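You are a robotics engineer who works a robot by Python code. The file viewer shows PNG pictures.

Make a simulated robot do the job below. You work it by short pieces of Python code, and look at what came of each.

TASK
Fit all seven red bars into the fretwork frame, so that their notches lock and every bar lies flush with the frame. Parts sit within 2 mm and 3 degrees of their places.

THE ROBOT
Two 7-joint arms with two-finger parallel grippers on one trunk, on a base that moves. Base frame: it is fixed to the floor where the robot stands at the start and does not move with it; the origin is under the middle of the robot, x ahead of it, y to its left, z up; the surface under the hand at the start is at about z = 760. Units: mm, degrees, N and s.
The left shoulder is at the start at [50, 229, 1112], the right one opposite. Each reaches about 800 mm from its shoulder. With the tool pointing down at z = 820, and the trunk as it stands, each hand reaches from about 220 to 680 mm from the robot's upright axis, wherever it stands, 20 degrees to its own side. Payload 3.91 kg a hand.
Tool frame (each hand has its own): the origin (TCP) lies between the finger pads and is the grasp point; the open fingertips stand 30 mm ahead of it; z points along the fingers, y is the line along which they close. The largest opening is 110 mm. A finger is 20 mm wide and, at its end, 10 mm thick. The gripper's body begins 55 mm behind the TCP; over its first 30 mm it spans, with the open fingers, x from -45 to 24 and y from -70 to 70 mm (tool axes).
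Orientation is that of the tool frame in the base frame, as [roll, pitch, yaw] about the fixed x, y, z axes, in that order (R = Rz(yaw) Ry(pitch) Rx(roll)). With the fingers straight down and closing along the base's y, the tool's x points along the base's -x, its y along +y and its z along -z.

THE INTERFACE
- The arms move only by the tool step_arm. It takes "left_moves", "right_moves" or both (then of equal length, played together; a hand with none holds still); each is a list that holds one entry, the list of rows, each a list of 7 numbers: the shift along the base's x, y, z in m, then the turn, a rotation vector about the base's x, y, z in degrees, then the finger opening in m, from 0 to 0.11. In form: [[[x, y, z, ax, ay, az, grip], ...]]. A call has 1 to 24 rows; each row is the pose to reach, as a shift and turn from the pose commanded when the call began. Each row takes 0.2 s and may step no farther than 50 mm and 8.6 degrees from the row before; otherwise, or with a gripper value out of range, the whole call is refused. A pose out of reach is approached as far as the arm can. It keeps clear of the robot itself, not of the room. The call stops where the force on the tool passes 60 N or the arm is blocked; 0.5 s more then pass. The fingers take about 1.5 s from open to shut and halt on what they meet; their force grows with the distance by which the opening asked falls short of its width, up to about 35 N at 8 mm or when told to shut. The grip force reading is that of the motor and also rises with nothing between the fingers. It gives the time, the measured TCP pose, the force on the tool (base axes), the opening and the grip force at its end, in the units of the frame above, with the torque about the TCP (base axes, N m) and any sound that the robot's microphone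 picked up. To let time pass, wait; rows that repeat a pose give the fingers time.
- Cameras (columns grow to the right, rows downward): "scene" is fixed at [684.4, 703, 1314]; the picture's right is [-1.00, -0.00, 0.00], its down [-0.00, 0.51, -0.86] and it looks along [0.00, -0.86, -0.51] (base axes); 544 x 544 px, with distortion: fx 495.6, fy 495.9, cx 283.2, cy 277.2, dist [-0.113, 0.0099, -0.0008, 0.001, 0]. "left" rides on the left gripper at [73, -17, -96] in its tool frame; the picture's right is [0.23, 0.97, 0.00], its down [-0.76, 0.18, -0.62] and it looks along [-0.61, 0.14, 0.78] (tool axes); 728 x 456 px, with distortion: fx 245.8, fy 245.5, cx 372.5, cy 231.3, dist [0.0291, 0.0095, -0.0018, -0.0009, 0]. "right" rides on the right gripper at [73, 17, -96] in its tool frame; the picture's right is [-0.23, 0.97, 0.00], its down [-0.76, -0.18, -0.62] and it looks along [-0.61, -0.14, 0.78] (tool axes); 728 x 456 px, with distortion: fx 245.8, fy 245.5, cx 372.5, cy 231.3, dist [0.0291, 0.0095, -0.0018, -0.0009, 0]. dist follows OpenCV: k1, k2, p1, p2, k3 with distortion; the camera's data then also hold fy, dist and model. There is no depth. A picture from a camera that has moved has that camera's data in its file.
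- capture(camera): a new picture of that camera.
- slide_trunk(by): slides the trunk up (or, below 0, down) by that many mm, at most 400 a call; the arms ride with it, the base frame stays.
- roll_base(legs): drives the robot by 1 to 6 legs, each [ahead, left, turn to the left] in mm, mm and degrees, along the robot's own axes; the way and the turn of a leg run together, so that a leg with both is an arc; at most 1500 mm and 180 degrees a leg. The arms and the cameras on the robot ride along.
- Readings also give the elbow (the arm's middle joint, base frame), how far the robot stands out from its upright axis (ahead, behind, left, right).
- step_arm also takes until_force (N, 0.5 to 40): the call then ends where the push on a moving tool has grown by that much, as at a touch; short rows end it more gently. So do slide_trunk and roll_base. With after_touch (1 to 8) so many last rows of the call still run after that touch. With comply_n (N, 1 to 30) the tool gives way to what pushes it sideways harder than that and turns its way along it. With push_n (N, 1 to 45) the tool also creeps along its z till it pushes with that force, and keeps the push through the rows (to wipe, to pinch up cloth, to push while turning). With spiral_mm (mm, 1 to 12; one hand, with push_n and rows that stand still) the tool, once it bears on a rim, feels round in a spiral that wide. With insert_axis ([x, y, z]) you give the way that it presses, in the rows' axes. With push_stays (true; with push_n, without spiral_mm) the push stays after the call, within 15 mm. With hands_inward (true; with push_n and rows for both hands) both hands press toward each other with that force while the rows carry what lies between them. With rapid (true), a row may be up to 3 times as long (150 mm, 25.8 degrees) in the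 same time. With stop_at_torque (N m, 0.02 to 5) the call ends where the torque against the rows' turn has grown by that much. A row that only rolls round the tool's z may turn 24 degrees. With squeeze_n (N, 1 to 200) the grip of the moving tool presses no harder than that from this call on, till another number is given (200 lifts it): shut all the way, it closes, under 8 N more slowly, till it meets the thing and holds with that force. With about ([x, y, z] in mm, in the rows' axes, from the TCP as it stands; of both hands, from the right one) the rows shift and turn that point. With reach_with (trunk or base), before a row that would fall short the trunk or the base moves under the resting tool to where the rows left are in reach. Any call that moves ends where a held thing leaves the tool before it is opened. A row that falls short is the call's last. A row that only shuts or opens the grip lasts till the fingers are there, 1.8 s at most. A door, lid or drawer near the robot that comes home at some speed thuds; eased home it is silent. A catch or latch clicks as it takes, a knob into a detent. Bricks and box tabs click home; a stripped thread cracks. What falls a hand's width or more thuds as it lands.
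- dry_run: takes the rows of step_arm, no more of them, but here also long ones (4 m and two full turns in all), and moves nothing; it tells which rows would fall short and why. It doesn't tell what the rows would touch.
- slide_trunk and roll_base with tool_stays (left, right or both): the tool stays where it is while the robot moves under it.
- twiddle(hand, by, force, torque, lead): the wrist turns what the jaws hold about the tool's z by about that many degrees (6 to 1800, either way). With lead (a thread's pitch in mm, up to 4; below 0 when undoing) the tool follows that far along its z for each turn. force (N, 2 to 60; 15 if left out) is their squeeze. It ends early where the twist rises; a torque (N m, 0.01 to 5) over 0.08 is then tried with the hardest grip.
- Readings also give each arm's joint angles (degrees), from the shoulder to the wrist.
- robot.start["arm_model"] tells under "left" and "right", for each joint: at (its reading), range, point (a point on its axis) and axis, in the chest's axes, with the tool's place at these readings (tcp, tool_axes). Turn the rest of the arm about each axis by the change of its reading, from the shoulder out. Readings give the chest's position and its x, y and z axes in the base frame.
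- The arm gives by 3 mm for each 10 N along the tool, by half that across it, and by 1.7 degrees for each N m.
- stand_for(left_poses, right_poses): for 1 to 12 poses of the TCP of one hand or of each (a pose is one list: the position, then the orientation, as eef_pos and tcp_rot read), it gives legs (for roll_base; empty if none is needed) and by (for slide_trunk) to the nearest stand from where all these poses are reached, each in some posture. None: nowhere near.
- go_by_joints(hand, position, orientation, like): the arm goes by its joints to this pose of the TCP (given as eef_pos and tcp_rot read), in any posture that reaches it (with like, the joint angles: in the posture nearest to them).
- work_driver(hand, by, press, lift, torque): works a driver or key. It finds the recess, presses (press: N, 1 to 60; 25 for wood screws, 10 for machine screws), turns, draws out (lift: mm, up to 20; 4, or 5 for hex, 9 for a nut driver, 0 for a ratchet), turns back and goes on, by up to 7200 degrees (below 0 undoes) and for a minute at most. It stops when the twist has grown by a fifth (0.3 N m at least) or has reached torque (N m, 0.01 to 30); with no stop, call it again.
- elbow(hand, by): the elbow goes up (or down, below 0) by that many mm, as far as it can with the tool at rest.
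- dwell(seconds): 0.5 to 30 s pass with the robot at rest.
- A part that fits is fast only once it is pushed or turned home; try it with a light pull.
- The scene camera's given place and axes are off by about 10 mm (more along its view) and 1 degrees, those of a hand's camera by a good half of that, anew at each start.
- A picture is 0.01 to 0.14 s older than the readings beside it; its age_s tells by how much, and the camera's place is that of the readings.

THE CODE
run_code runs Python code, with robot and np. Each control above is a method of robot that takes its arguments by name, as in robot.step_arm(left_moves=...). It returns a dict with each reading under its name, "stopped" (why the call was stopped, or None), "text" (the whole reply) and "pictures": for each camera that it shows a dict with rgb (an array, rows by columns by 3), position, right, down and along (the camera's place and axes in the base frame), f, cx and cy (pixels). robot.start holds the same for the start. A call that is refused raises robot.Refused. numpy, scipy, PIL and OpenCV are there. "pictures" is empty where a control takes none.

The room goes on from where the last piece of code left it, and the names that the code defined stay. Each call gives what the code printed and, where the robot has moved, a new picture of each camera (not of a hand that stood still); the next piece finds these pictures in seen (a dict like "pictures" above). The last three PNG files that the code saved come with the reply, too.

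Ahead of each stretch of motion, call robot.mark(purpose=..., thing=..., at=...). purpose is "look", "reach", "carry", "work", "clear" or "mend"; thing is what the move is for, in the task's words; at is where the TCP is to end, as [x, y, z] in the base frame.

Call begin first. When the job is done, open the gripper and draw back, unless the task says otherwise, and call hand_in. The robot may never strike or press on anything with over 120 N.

Request:
begin()

```text
The code runs in /workdir/runs/start0.
clock: 0.0
left_eef_pos: [414.8, 39.2, 1101.2]
left_tcp_rot: [-179.9, -0.1, 180.0]
left_contact_force: [0.2, 0.4, -0.1]
left_wrist_torque: [-0.01, -0.02, -0.01]
left_finger_gap: 110.0
left_gripper_force: 0.0
left_joint angles: [105.7, 19.4, -76.7, 93.1, -73.4, 107.2, -102.1]
left_elbow: [336.9, 315.3, 1198.7]
right_eef_pos: [401.7, -248.6, 1027.1]
right_tcp_rot: [179.8, 0.0, -180.0]
right_contact_force: [-0.1, 0.0, 1.1]
right_wrist_torque: [0.03, 0.03, -0.01]
right_finger_gap: 109.6
right_gripper_force: 0.0
right_joint angles: [-33.4, 133.2, 39.0, 114.0, -58.4, 74.1, -134.1]
right_elbow: [186.1, -445.2, 1289.5]
trunk travel left (down, up): [-332.0, 171.0]
robot x, y, heading: [4.6, -0.2, -0.1]
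stands out: [460.0, 295.0, 377.0, 520.0]
chest position: [1.3, 0.5, 1112.9]
chest axes: [[1.0, 0.0, 0.0], [0.0, 1.0, 0.0], [0.0, 0.0, 1.0]]
at 0 s; pictures: scene, right, left
```

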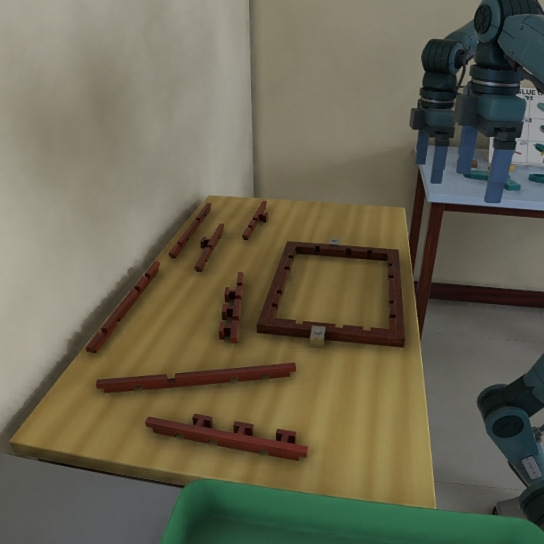

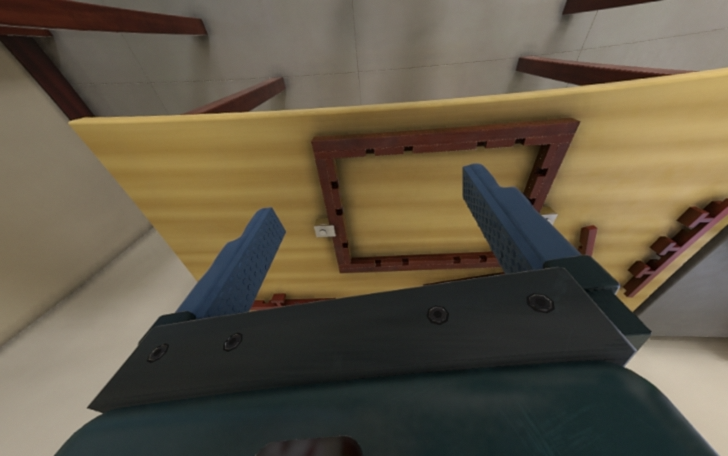

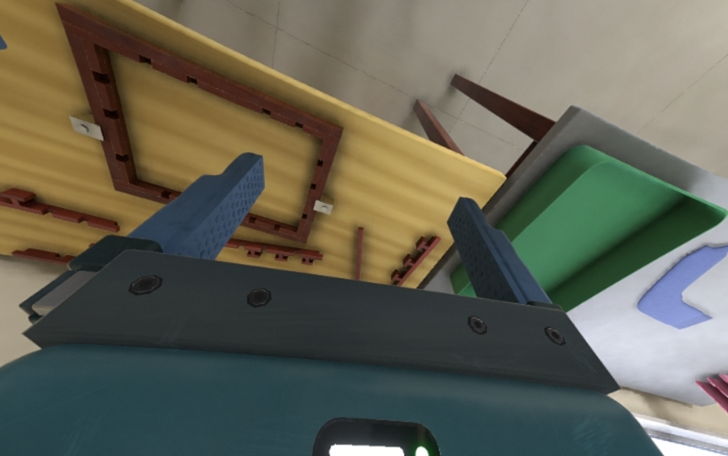

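```python
import cv2, numpy as np
from PIL import Image
print(robot.start.keys())
P=robot.start['pictures']
for k,v in P.items():
    print(k,{a:(b if a!='rgb' else b.shape) for a,b in v.items()})
print(robot.start['arm_model'])
def crop(rgb,box,s,name):
    x0,y0,x1,y1=box
    im=cv2.resize(np.ascontiguousarray(rgb[y0:y1,x0:x1]),None,fx=s,fy=s,interpolation=cv2.INTER_CUBIC)
    Image.fromarray(im).save(name)
crop(P['scene']['rgb'],(60,180,430,480),3,'a.png')
crop(P['scene']['rgb'],(150,190,290,350),7,'b.png')
crop(P['scene']['rgb'],(80,340,320,480),5,'c.png')
```

```text
dict_keys(['stopped', 'text', 'clock', 'left_eef_pos', 'left_tcp_rot', 'left_contact_force', 'left_wrist_torque', 'left_finger_gap', 'left_gripper_force', 'left_joint angles', 'left_elbow', 'right_eef_pos', 'right_tcp_rot', 'right_contact_force', 'right_wrist_torque', 'right_finger_gap', 'right_gripper_force', 'right_joint angles', 'right_elbow', 'trunk travel left (down, up)', 'robot x, y, heading', 'stands out', 'chest position', 'chest axes', 'pictures', 'arm_model'])
scene {'position': array([ 684.4,  703. , 1314. ]), 'right': array([-1.e+00, -3.e-04,  0.e+00]), 'down': array([-1.000e-04,  5.051e-01, -8.631e-01]), 'along': array([ 2.000e-04, -8.631e-01, -5.051e-01]), 'f': 495.6, 'cx': 283.2, 'cy': 277.2, 'fy': 495.9, 'dist': array([-0.113 ,  0.0099, -0.0008,  0.001 ,  0.    ]), 'model': 'radial', 'age_s': 0.036, 'rgb': (544, 544, 3)}
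right {'position': array([ 326.9, -233.3, 1122.1]), 'right': array([0.2286, 0.9736, 0.0028]), 'down': array([ 0.7611, -0.1804,  0.623 ]), 'along': array([ 0.607 , -0.1403, -0.7822]), 'f': 245.8, 'cx': 372.5, 'cy': 231.3, 'fy': 245.5, 'dist': array([ 0.0291,  0.0095, -0.0018, -0.0009,  0.    ]), 'model': 'radial', 'age_s': 0.024, 'rgb': (456, 728, 3)}
left {'position': array([ 342.6,   22.9, 1198.2]), 'right': array([-2.290e-01,  9.734e-01,  4.000e-04]), 'down': array([0.7607, 0.1787, 0.624 ]), 'along': array([ 0.6073,  0.1432, -0.7815]), 'f': 245.8, 'cx': 372.5, 'cy': 231.3, 'fy': 245.5, 'dist': array([ 0.0291,  0.0095, -0.0018, -0.0009,  0.    ]), 'model': 'radial', 'age_s': 0.035, 'rgb': (456, 728, 3)}
{'left': {'at': [105.75, 19.44, -76.67, 93.1, -73.44, 107.17, -102.07], 'range': [[-66.0, 170.0], [-23.0, 147.0], [-147.0, 147.0], [2.0, 144.0], [-164.0, 164.0], [-115.0, 115.0], [-172.0, 172.0]], 'point': [[50.0, 164.6, 0.0], [50.0, 229.0, 0.0], [134.4, 260.0, 23.8], [336.3, 313.8, 85.5], [373.9, 229.8, 119.3], [414.6, 39.2, 179.6], [414.6, 39.2, 124.6]], 'axis': [[0.0, -1.0, 0.0], [-0.2714, 0.0, 0.9625], [-0.9076, -0.3328, -0.2559], [0.3379, -0.2174, -0.9157], [-0.1997, 0.9342, -0.2955], [0.9779, 0.209, 0.0], [0.0, 0.0002, 1.0]], 'slides': [False, False, False, False, False, False, False], 'tcp': [414.6, 39.2, -10.4], 'tool_axes': [[-1.0, 0.0, 0.0], [0.0, 1.0, -0.0002], [0.0, -0.0002, -1.0]]}, 'right': {'at': [-33.38, 133.22, 38.99, 113.98, -58.35, 74.08, -134.15], 'range': [[-66.0, 170.0], [-23.0, 147.0], [-147.0, 147.0], [2.0, 144.0], [-164.0, 164.0], [-115.0, 115.0], [-172.0, 172.0]], 'point': [[50.0, -164.6, 0.0], [50.0, -229.0, 0.0], [85.0, -296.8, 53.2], [184.8, -446.3, 176.4], [263.4, -389.9, 160.2], [400.1, -249.2, 104.5], [400.2, -249.1, 49.5]], 'axis': [[0.0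, -1.0, 0.0], [-0.8351, 0.0, 0.5502], [0.3767, -0.7287, 0.5718], [-0.2138, 0.5323, 0.8191], [0.6704, 0.6898, -0.2733], [-0.717, 0.697, 0.0005], [0.0003, 0.0011, -1.0]], 'slides': [False, False, False, False, False, False, False], 'tcp': [400.2, -248.9, -85.5], 'tool_axes': [[-1.0, 0.0008, -0.0003], [0.0008, 1.0, 0.0011], [0.0003, 0.0011, -1.0]]}}
at 0 s; pictures: a.png, b.png, c.png
```

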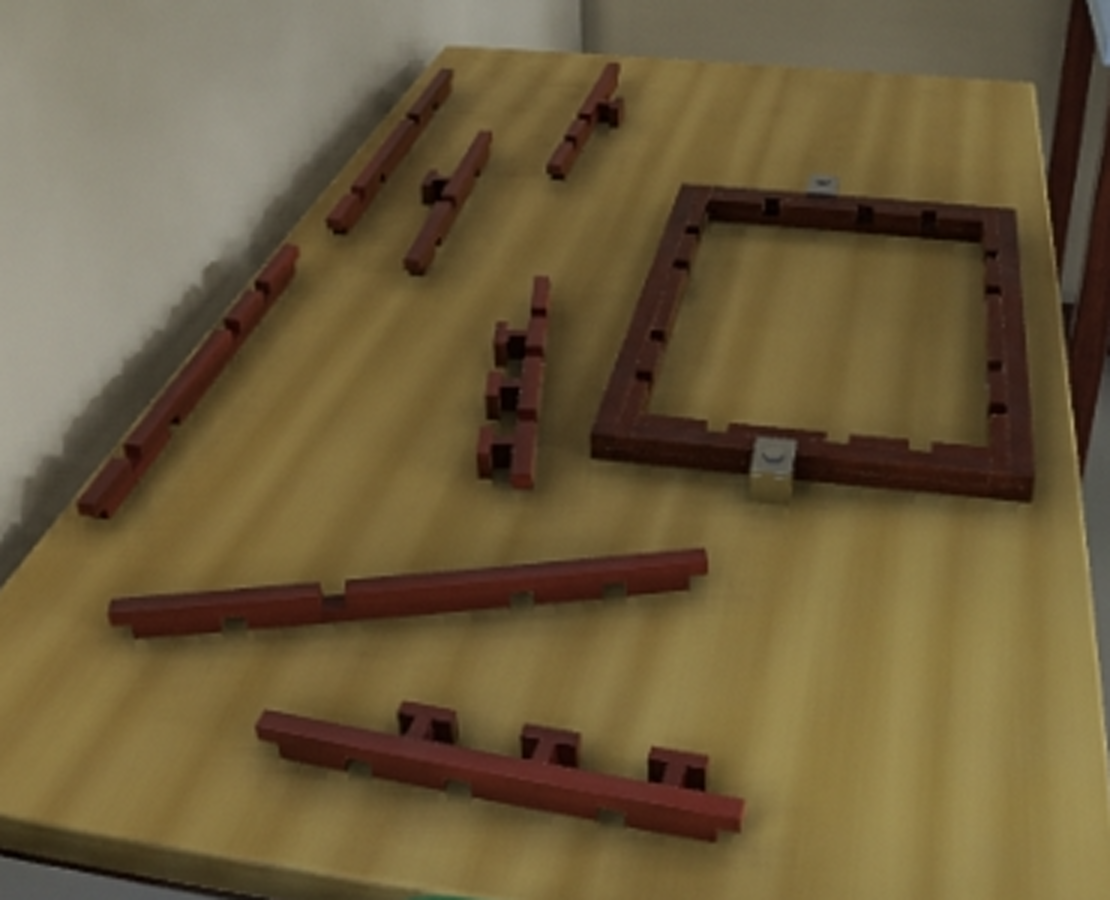

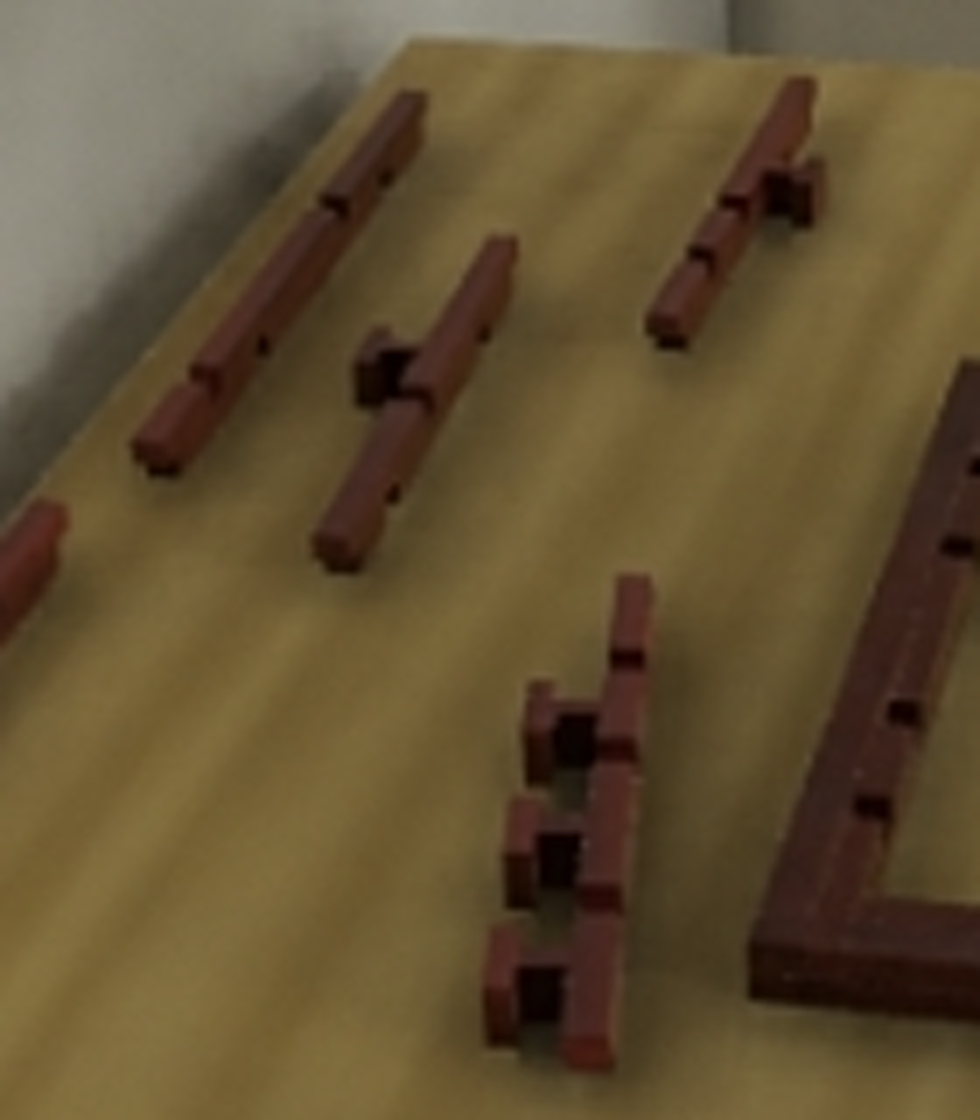

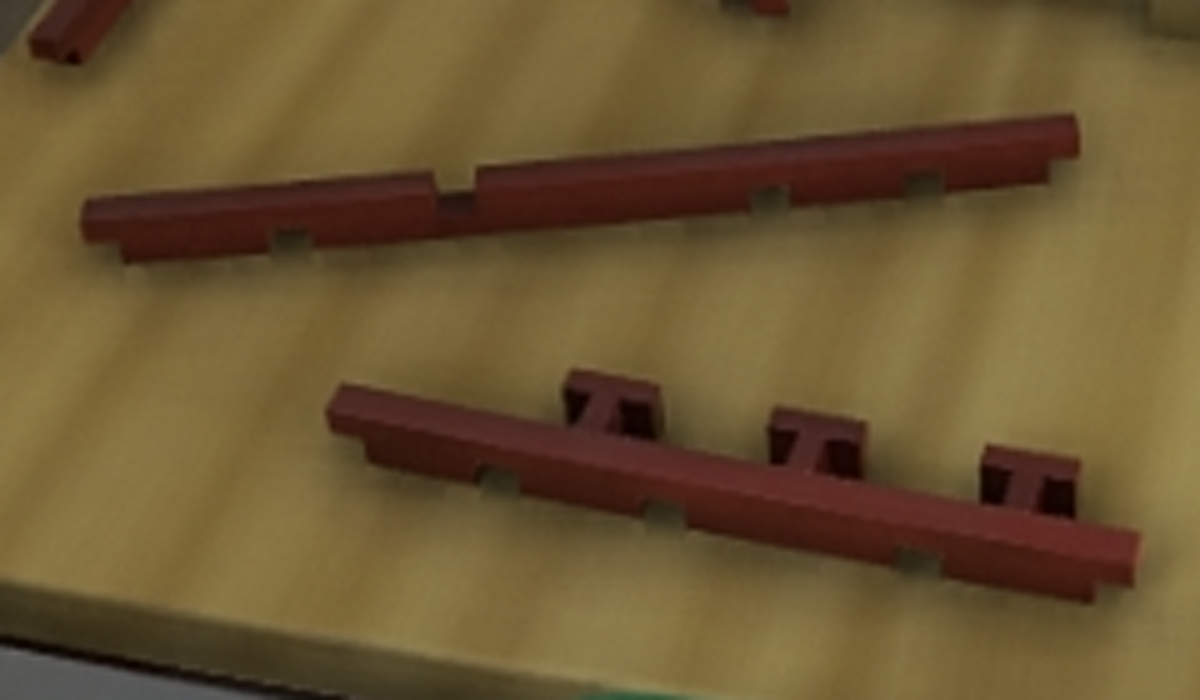

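```python
from scipy.spatial.transform import Rotation as Rot
def camK(c): return np.array([[c['f'],0,c['cx']],[0,c['fy'],c['cy']],[0,0,1.]])
def camR(c):
    R=np.array([c['right'],c['down'],c['along']],float)
    u,s,vt=np.linalg.svd(R); return u@vt
def proj(c,X):
    X=np.asarray(X,float); sh=X.shape[:-1]
    Y=(X.reshape(-1,3)-c['position'])@camR(c).T
    x=Y[:,0]/Y[:,2]; y=Y[:,1]/Y[:,2]
    k1,k2,p1,p2,k3=c['dist']; r2=x*x+y*y
    d=1+k1*r2+k2*r2**2+k3*r2**3
    xd=x*d+2*p1*x*y+p2*(r2+2*x*x); yd=y*d+p1*(r2+2*y*y)+2*p2*x*y
    uv=np.stack([c['f']*xd+c['cx'],c['fy']*yd+c['cy']],-1)
    uv[Y[:,2]<=0]=-1e4
    return uv.reshape(sh+(2,))
def ray(c,uv):
    uv=np.asarray(uv,float).reshape(-1,1,2)
    n=cv2.undistortPointsIter(uv,camK(c),np.asarray(c['dist'],float),None,None,(cv2.TERM_CRITERIA_COUNT|cv2.TERM_CRITERIA_EPS,100,1e-9)).reshape(-1,2)
    d=np.c_[n,np.ones(len(n))]@camR(c)
    return d/np.linalg.norm(d,axis=1)[:,None]
def back(c,uv,z):
    d=ray(c,uv); t=(z-c['position'][2])/d[:,2]
    return c['position']+d*t[:,None]
def ortho(c,z,xr,yr,s,name=None,grid=50):
    # picture: up=+x, left=+y
    xs=np.arange(xr[1],xr[0],-1/s); ys=np.arange(yr[1],yr[0],-1/s)
    X,Y=np.meshgrid(xs,ys,indexing='ij')
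    uv=proj(c,np.stack([X,Y,np.full_like(X,z)],-1)).astype(np.float32)
    im=cv2.remap(np.ascontiguousarray(c['rgb']),uv[...,0],uv[...,1],cv2.INTER_CUBIC)
    if grid:
        for x in range(int(np.ceil(xr[0]/grid))*grid,int(xr[1])+1,grid):
            r=int(round((xr[1]-x)*s)); cv2.line(im,(0,r),(12,r),(255,255,255),1); cv2.putText(im,str(x),(14,r+4),0,0.4,(255,255,255),1)
            for y in range(int(np.ceil(yr[0]/grid))*grid,int(yr[1])+1,grid):
                q=int(round((yr[1]-y)*s)); cv2.circle(im,(q,r),1,(0,255,255),-1)
        for y in range(int(np.ceil(yr[0]/grid))*grid,int(yr[1])+1,grid):
            q=int(round((yr[1]-y)*s)); cv2.line(im,(q,0),(q,12),(255,255,255),1); cv2.putText(im,str(y),(q-14,24),0,0.4,(255,255,255),1)
    if name: Image.fromarray(im).save(name)
    return im
S0=P['scene']
ortho(S0,776,(400,1050),(-700,350),1.1,'a.png')
ortho(P['right'],776,(400,1050),(-700,350),1.1,'b.png')
ortho(P['left'],776,(400,1050),(-700,350),1.1,'c.png');
```

```text
at 0 s; pictures: a.png, b.png, c.png
```

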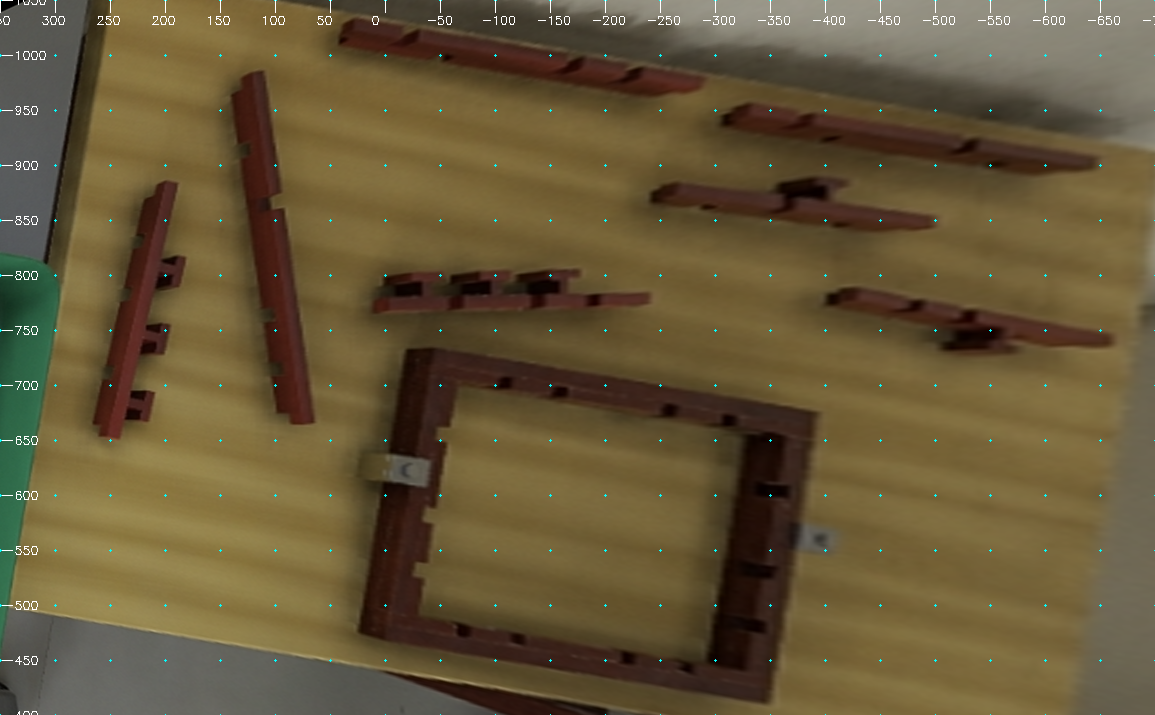

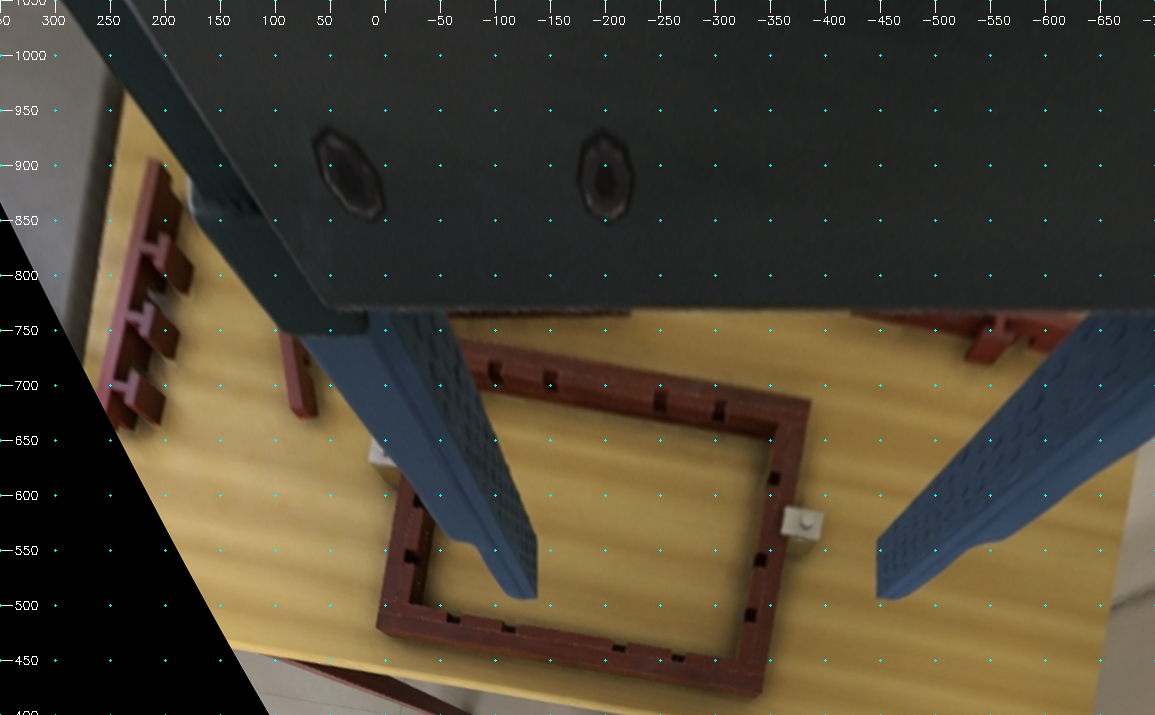

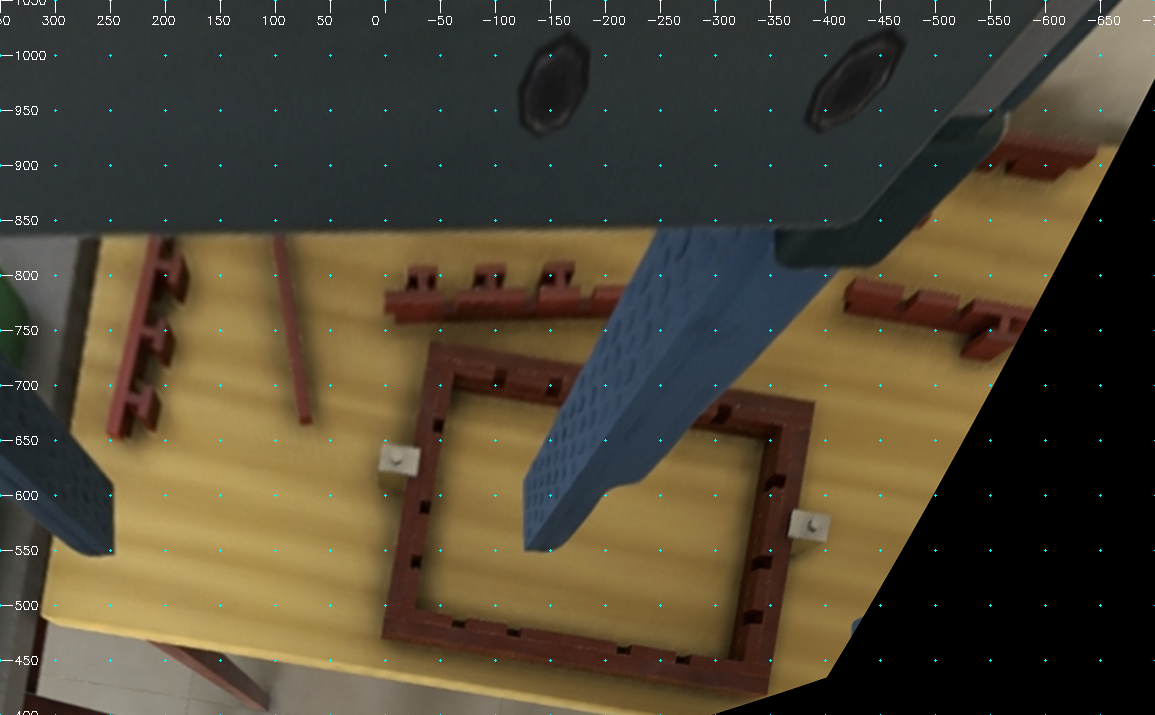

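```python
def zoom(c,box,s,name,gamma=0.7,step=10):
    rgb=c['rgb'] if isinstance(c,dict) else c
    x0,y0,x1,y1=box
    im=cv2.resize(np.ascontiguousarray(rgb[y0:y1,x0:x1]),None,fx=s,fy=s,interpolation=cv2.INTER_CUBIC)
    im=(255*(im/255.)**gamma).astype(np.uint8)
    for x in range(int(np.ceil(x0/step))*step,x1,step):
        q=int((x-x0+0.5)*s); cv2.line(im,(q,0),(q,8),(255,255,255),1); cv2.putText(im,str(x),(q-12,20),0,0.38,(255,255,255),1)
    for y in range(int(np.ceil(y0/step))*step,y1,step):
        q=int((y-y0+0.5)*s); cv2.line(im,(0,q),(8,q),(255,255,255),1); cv2.putText(im,str(y),(10,q+4),0,0.38,(255,255,255),1)
    if name: Image.fromarray(im).save(name)
    return im
zoom(S0,(250,230,415,355),7,'a.png')
zoom(P['right'],(300,105,600,290),4,'b.png')
zoom(P['left'],(40,0,360,280),4,'c.png');
```

```text
at 0 s; pictures: a.png, b.png, c.png
```

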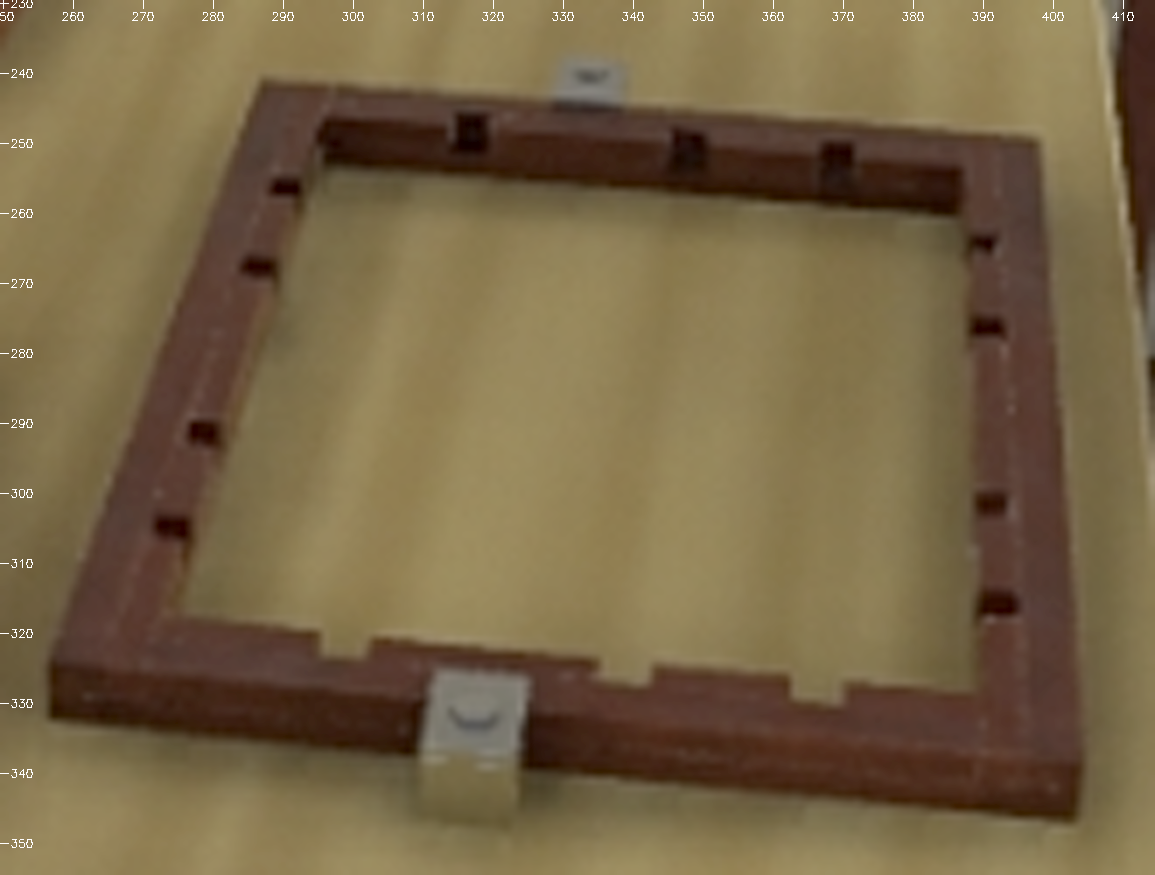

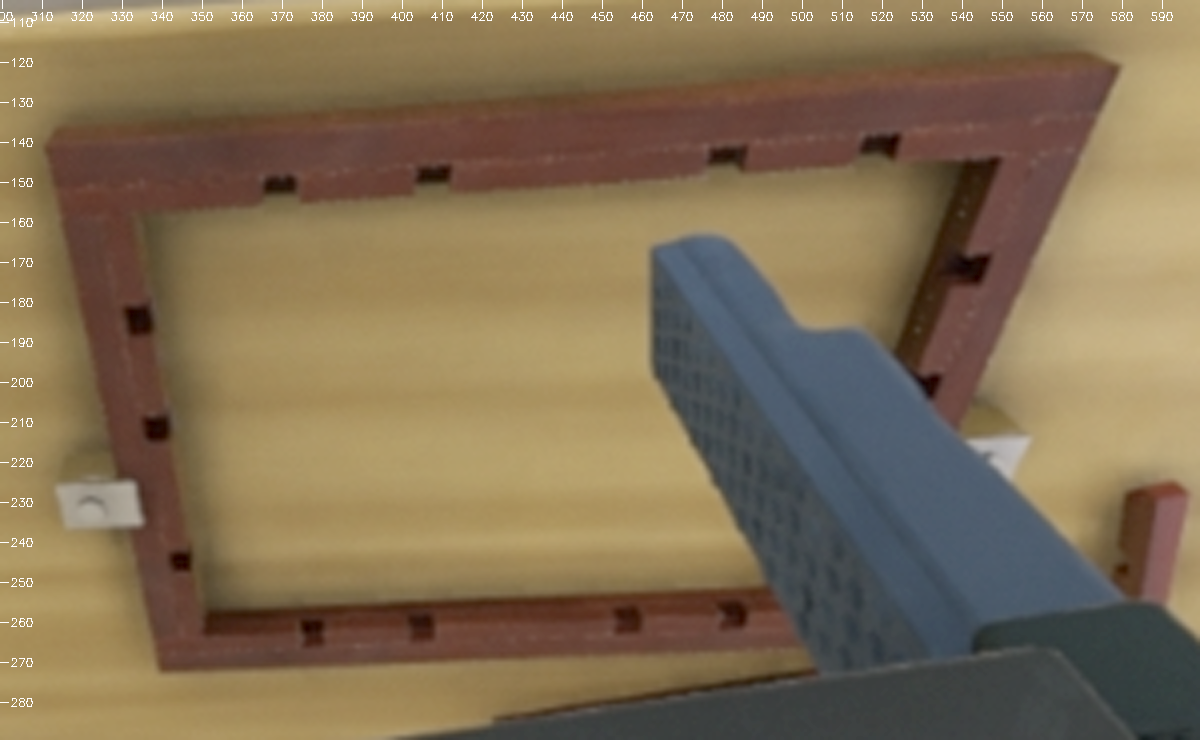

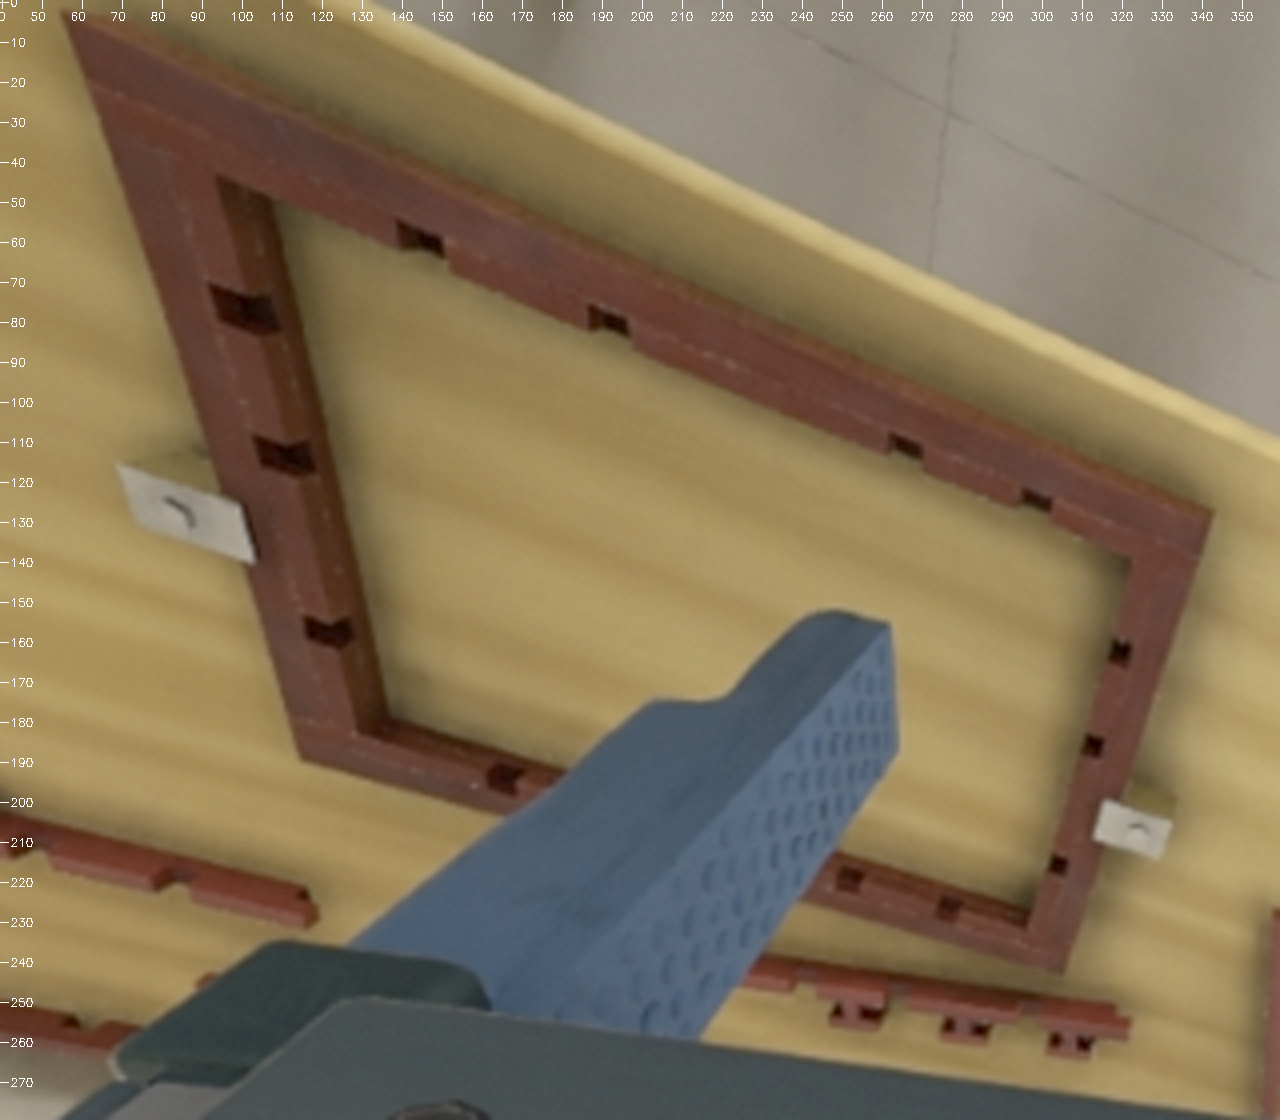

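```python
from scipy.optimize import least_squares
def px(p,s,x0,y0): return np.array([p[0]/s+x0-0.5,p[1]/s+y0-0.5])
obs=[]
for (k,s,x0,y0,L) in [('scene',7,250,230,[('o',1,-1,0,(263,79)),('o',-1,-1,0,(1039,139)),('o',-1,1,0,(1082,760)),('o',1,1,0,(50,660)),('i',1,-1,0,(322,118)),('i',-1,-1,0,(963,168)),('i',-1,1,0,(975,692)),('i',1,1,0,(165,617)),('o',-1,1,1,(1076,820)),('o',1,1,1,(52,717)),('i',1,-1,1,(325,163)),('i',-1,-1,1,(960,214))]),
 ('right',4,300,105,[('o',-1,-1,0,(47,147)),('o',-1,1,0,(1120,66)),('o',1,-1,0,(160,671)),('i',-1,-1,0,(133,213)),('i',-1,1,0,(1000,157)),('i',1,-1,0,(205,634))]),
 ('left',4,40,0,[('o',-1,-1,0,(62,8)),('o',-1,1,0,(1215,513)),('o',1,1,0,(1064,974)),('o',1,-1,0,(300,757)),('i',-1,-1,0,(218,175)),('i',-1,1,0,(1132,558)),('i',1,1,0,(1026,930)),('i',1,-1,0,(357,732)),('i',1,-1,1,(388,718))])]:
    for t,a,b,lo,p in L: obs.append((k,t,a,b,lo,px(p,s,x0,y0)))
def adj(c,d):
    c2=dict(c); R=camR(c)@Rot.from_rotvec(np.radians(d[3:6])).as_matrix().T
    c2['right'],c2['down'],c2['along']=R; c2['position']=c['position']+d[:3]; return c2
def Rz(a):
    a=np.radians(a); return np.array([[np.cos(a),-np.sin(a),0],[np.sin(a),np.cos(a),0],[0,0,1]])
def res(p):
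    cx,cy,yaw,zt,H,ou,ov,iu,iv=p[:9]
    C={k:adj(P[k],p[9+6*i:15+6*i]) for i,k in enumerate(['scene','right','left'])}
    r=[]
    for k,t,a,b,lo,uv in obs:
        X=Rz(yaw)@np.array([a*(ou if t=='o' else iu),b*(ov if t=='o' else iv),0])+[cx,cy,zt+(0 if lo else H)]
        r+=list((proj(C[k],X)-uv)/0.5)
    r+=list(p[9:12]/7)+list(p[12:15]/0.6)+list(p[15:18]/3.5)+list(p[18:21]/0.35)+list(p[21:24]/3.5)+list(p[24:27]/0.35)+[(zt-760)/5]
    return np.array(r)
p0=np.r_[580,-190,-8,760,18,130,175,100,145,np.zeros(18)]
f=least_squares(res,p0); np.set_printoptions(precision=2,suppress=True,linewidth=160)
print(f.x[:9]);print(f.x[9:].reshape(3,6));print(f.fun)
S1=adj(S0,f.x[9:15])
zoom(S0,(75,255,175,360),10,'a.png')
zoom(S0,(160,192,280,280),10,'b.png')
zoom(S0,(205,262,265,352),11,'c.png');
```

```text
[ 576.03 -189.62   -9.35  760.26   17.39  133.47  175.53  107.13  149.57]
[[ 0.75 -0.27 -3.58 -0.03  0.03  0.17]
 [-2.84  0.05 -1.11 -0.17  0.18  0.25]
 [ 2.65  0.02  1.88  0.35  0.43 -0.16]]
[-0.28  0.1   0.09 -0.15  0.29  0.8  -0.26  0.64  1.21  0.05 -0.23 -0.2   0.53  0.32  0.24 -0.31 -0.51 -0.83 -0.31 -0.37  0.15  0.15 -0.91 -0.21 -0.49 -1.04
  0.05 -0.11  0.28  0.34  0.55  1.22 -0.26 -0.19 -0.06 -0.29  0.13 -0.17 -2.    3.41  0.29  0.57 -0.22  1.62 -0.57 -1.73  0.11 -1.05  1.04 -1.09  1.39  0.38
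  0.55 -1.11  0.11 -0.04 -0.51 -0.06  0.05  0.28 -0.81  0.01 -0.32 -0.49  0.53  0.72  0.76  0.01  0.54  1.01  1.22 -0.44  0.05]
at 0 s; pictures: a.png, b.png, c.png
```

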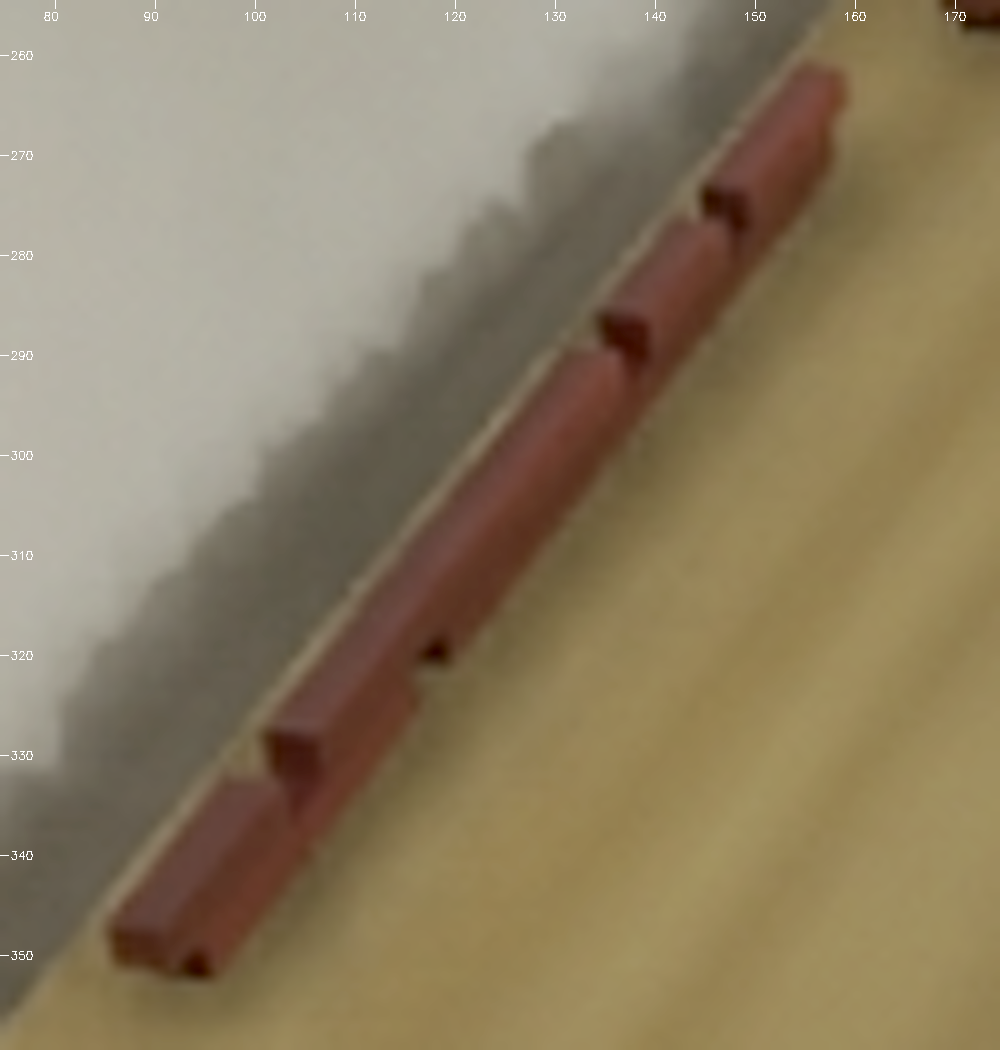

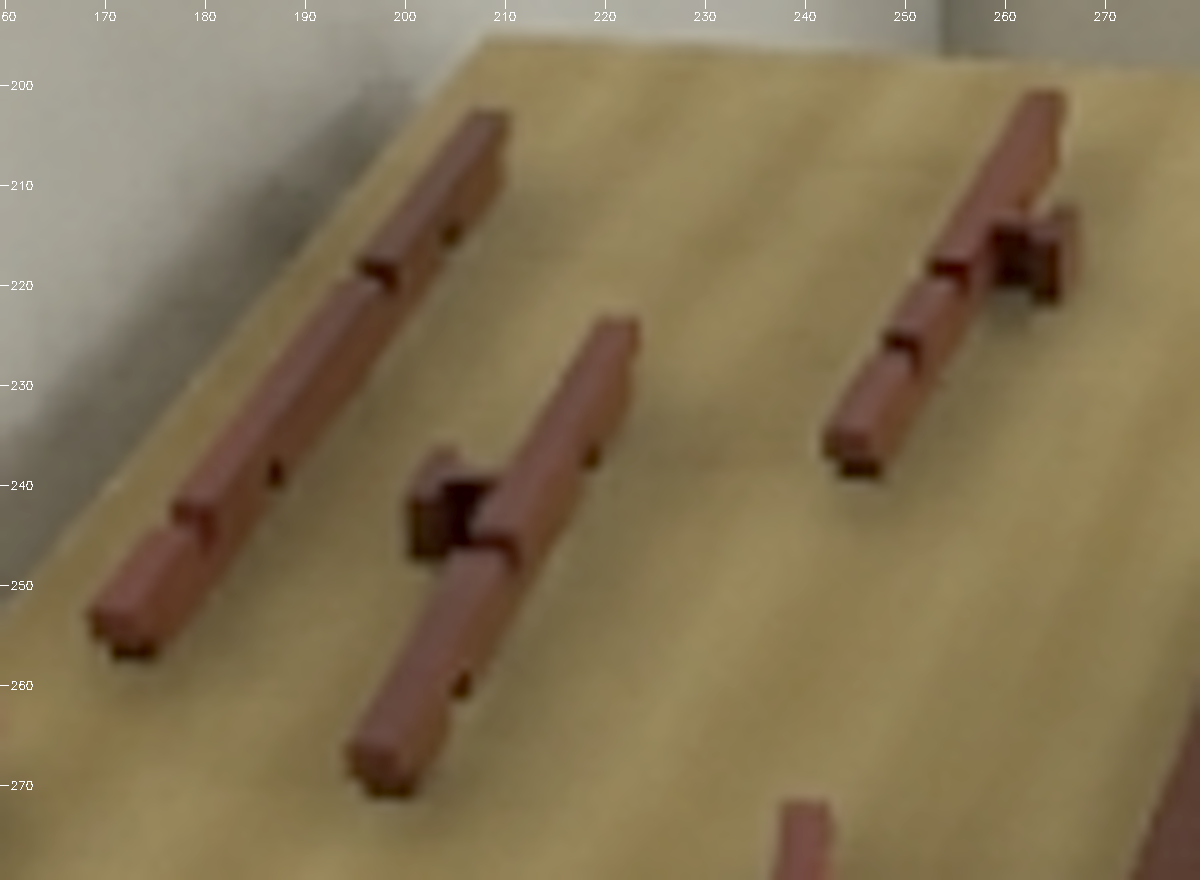

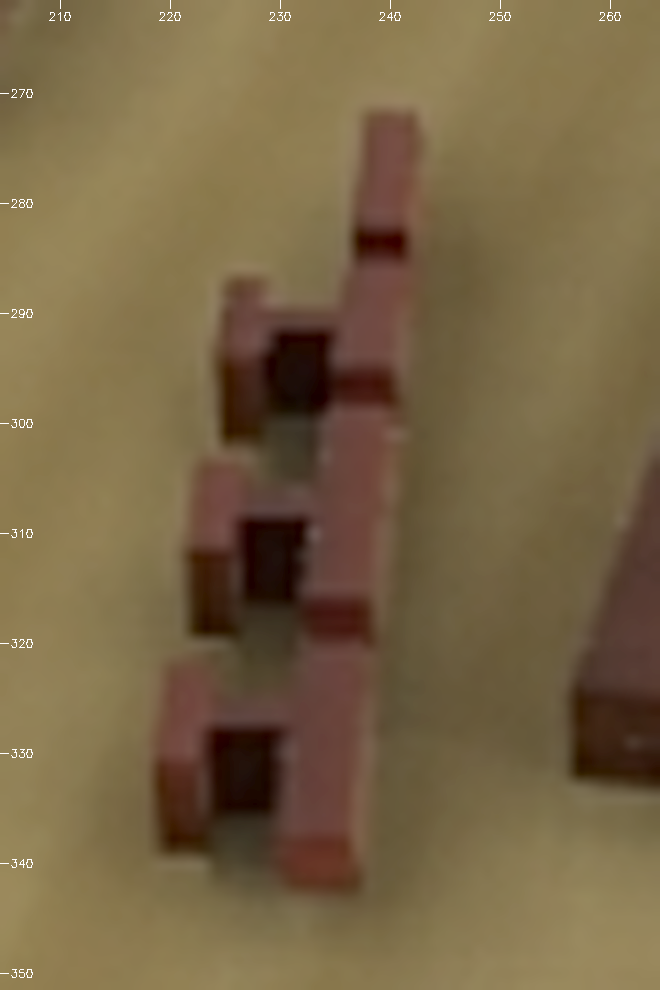

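```python
ZT=777.7
FC=np.array([f.x[0],f.x[1],ZT]); FY=f.x[2]
C0={k:adj(P[k],f.x[9+6*i:15+6*i]) for i,k in enumerate(['scene','right','left'])}
def orthoF(c,org,yaw,z,ur,vr,s,name=None,grid=10,gamma=0.6,lab=20):
    # picture: up=+u, left=+v  in frame with origin org and yaw
    us=ur[1]-(np.arange(int((ur[1]-ur[0])*s)))/s; vs=vr[1]-np.arange(int((vr[1]-vr[0])*s))/s
    U,V=np.meshgrid(us,vs,indexing='ij')
    X=np.stack([U,V,np.zeros_like(U)],-1)@Rz(yaw).T+[org[0],org[1],z]
    uv=proj(c,X).astype(np.float32)
    im=cv2.remap(np.ascontiguousarray(c['rgb']),uv[...,0],uv[...,1],cv2.INTER_CUBIC)
    im=(255*(im/255.)**gamma).astype(np.uint8)
    if grid:
        for x in range(int(np.ceil(ur[0]/grid))*grid,int(ur[1])+1,grid):
            r=int(round((ur[1]-x)*s)); cv2.line(im,(0,r),(8,r),(255,255,255),1)
            if x%lab==0: cv2.putText(im,str(x),(10,r+4),0,0.36,(255,255,255),1)
            for y in range(int(np.ceil(vr[0]/grid))*grid,int(vr[1])+1,grid):
                q=int(round((vr[1]-y)*s))
                if 0<=r<im.shape[0] and 0<=q<im.shape[1]: im[r,q]=(0,255,255)
        for y in range(int(np.ceil(vr[0]/grid))*grid,int(vr[1])+1,grid):
            q=int(round((vr[1]-y)*s)); cv2.line(im,(q,0),(q,8),(255,255,255),1)
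            if y%lab==0: cv2.putText(im,str(y),(q-12,20),0,0.36,(255,255,255),1)
    if name: Image.fromarray(im).save(name)
    return im
orthoF(C0['left'],FC,FY,ZT,(-150,150),(-190,190),3,'a.png')
orthoF(C0['right'],FC,FY,ZT,(-150,150),(-190,190),3,'b.png')
ends={'L1':(px((138,932),10,75,255),px((822,63),10,75,255)),
'L2':(px((115,613),10,160,192),px((493,110),10,160,192)),
'S3':(px((375,750),10,160,192),px((620,317),10,160,192)),
'S2':(px((847,430),10,160,192),px((1047,90),10,160,192)),
'S1':(px((316,836),11,205,262),px((391,111),11,205,262)),
'L3':(px((84,207),5,80,340),px((1078,121),5,80,340)),
'S4':(px((334,395),5,80,340),px((1138,545),5,80,340))}
B={};ims=[]
for k,(a,b) in ends.items():
    A,Bb=back(S1,[a,b],ZT); d=A-Bb; yaw=np.degrees(np.arctan2(d[1],d[0]))-90
    B[k]=dict(c=(A+Bb)/2,yaw=yaw,L=np.linalg.norm(d))
    print(k,A,Bb,B[k])
    im=orthoF(S1,B[k]['c'],yaw,ZT,(-36,36),(-190,190),3); cv2.putText(im,k,(50,50),0,0.7,(255,255,255),2); ims.append(im)
Image.fromarray(np.vstack(ims)).save('c.png')
```

```text
L1 [1026.76   36.14  777.7 ] [ 976.06 -281.48  777.7 ] {'c': array([1001.41, -122.67,  777.7 ]), 'yaw': np.float64(-9.069745308224654), 'L': np.float64(321.6384922084788)}
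L2 [ 950.95 -320.84  777.7 ] [ 904.15 -635.37  777.7 ] {'c': array([ 927.55, -478.11,  777.7 ]), 'yaw': np.float64(-8.462287789655221), 'L': np.float64(317.99698503728774)}
S3 [ 879.32 -255.04  777.7 ] [ 850.82 -489.18  777.7 ] {'c': array([ 865.07, -372.11,  777.7 ]), 'yaw': np.float64(-6.940967905775935), 'L': np.float64(235.86508620142004)}
S2 [ 786.05 -420.06  777.7 ] [ 744.43 -650.24  777.7 ] {'c': array([ 765.24, -535.15,  777.7 ]), 'yaw': np.float64(-10.249202524738322), 'L': np.float64(233.90353217111667)}
S1 [775.46   2.74 777.7 ] [ 781.68 -232.58  777.7 ] {'c': array([ 778.57, -114.92,  777.7 ]), 'yaw': np.float64(1.5134675773858817), 'L': np.float64(235.39700127381198)}
L3 [984.96 120.23 777.7 ] [667.31  73.05 777.7 ] {'c': array([826.14,  96.64, 777.7 ]), 'yaw': np.float64(-81.55210469938893), 'L': np.float64(321.1342410363994)}
S4 [885.15 198.11 777.7 ] [654.1  249.61 777.7 ] {'c': array([769.63, 223.86, 777.7 ]), 'yaw': np.float64(-102.56674162410042), 'L': np.float64(236.7210944401132)}
at 0 s; pictures: a.png, b.png, c.png
```

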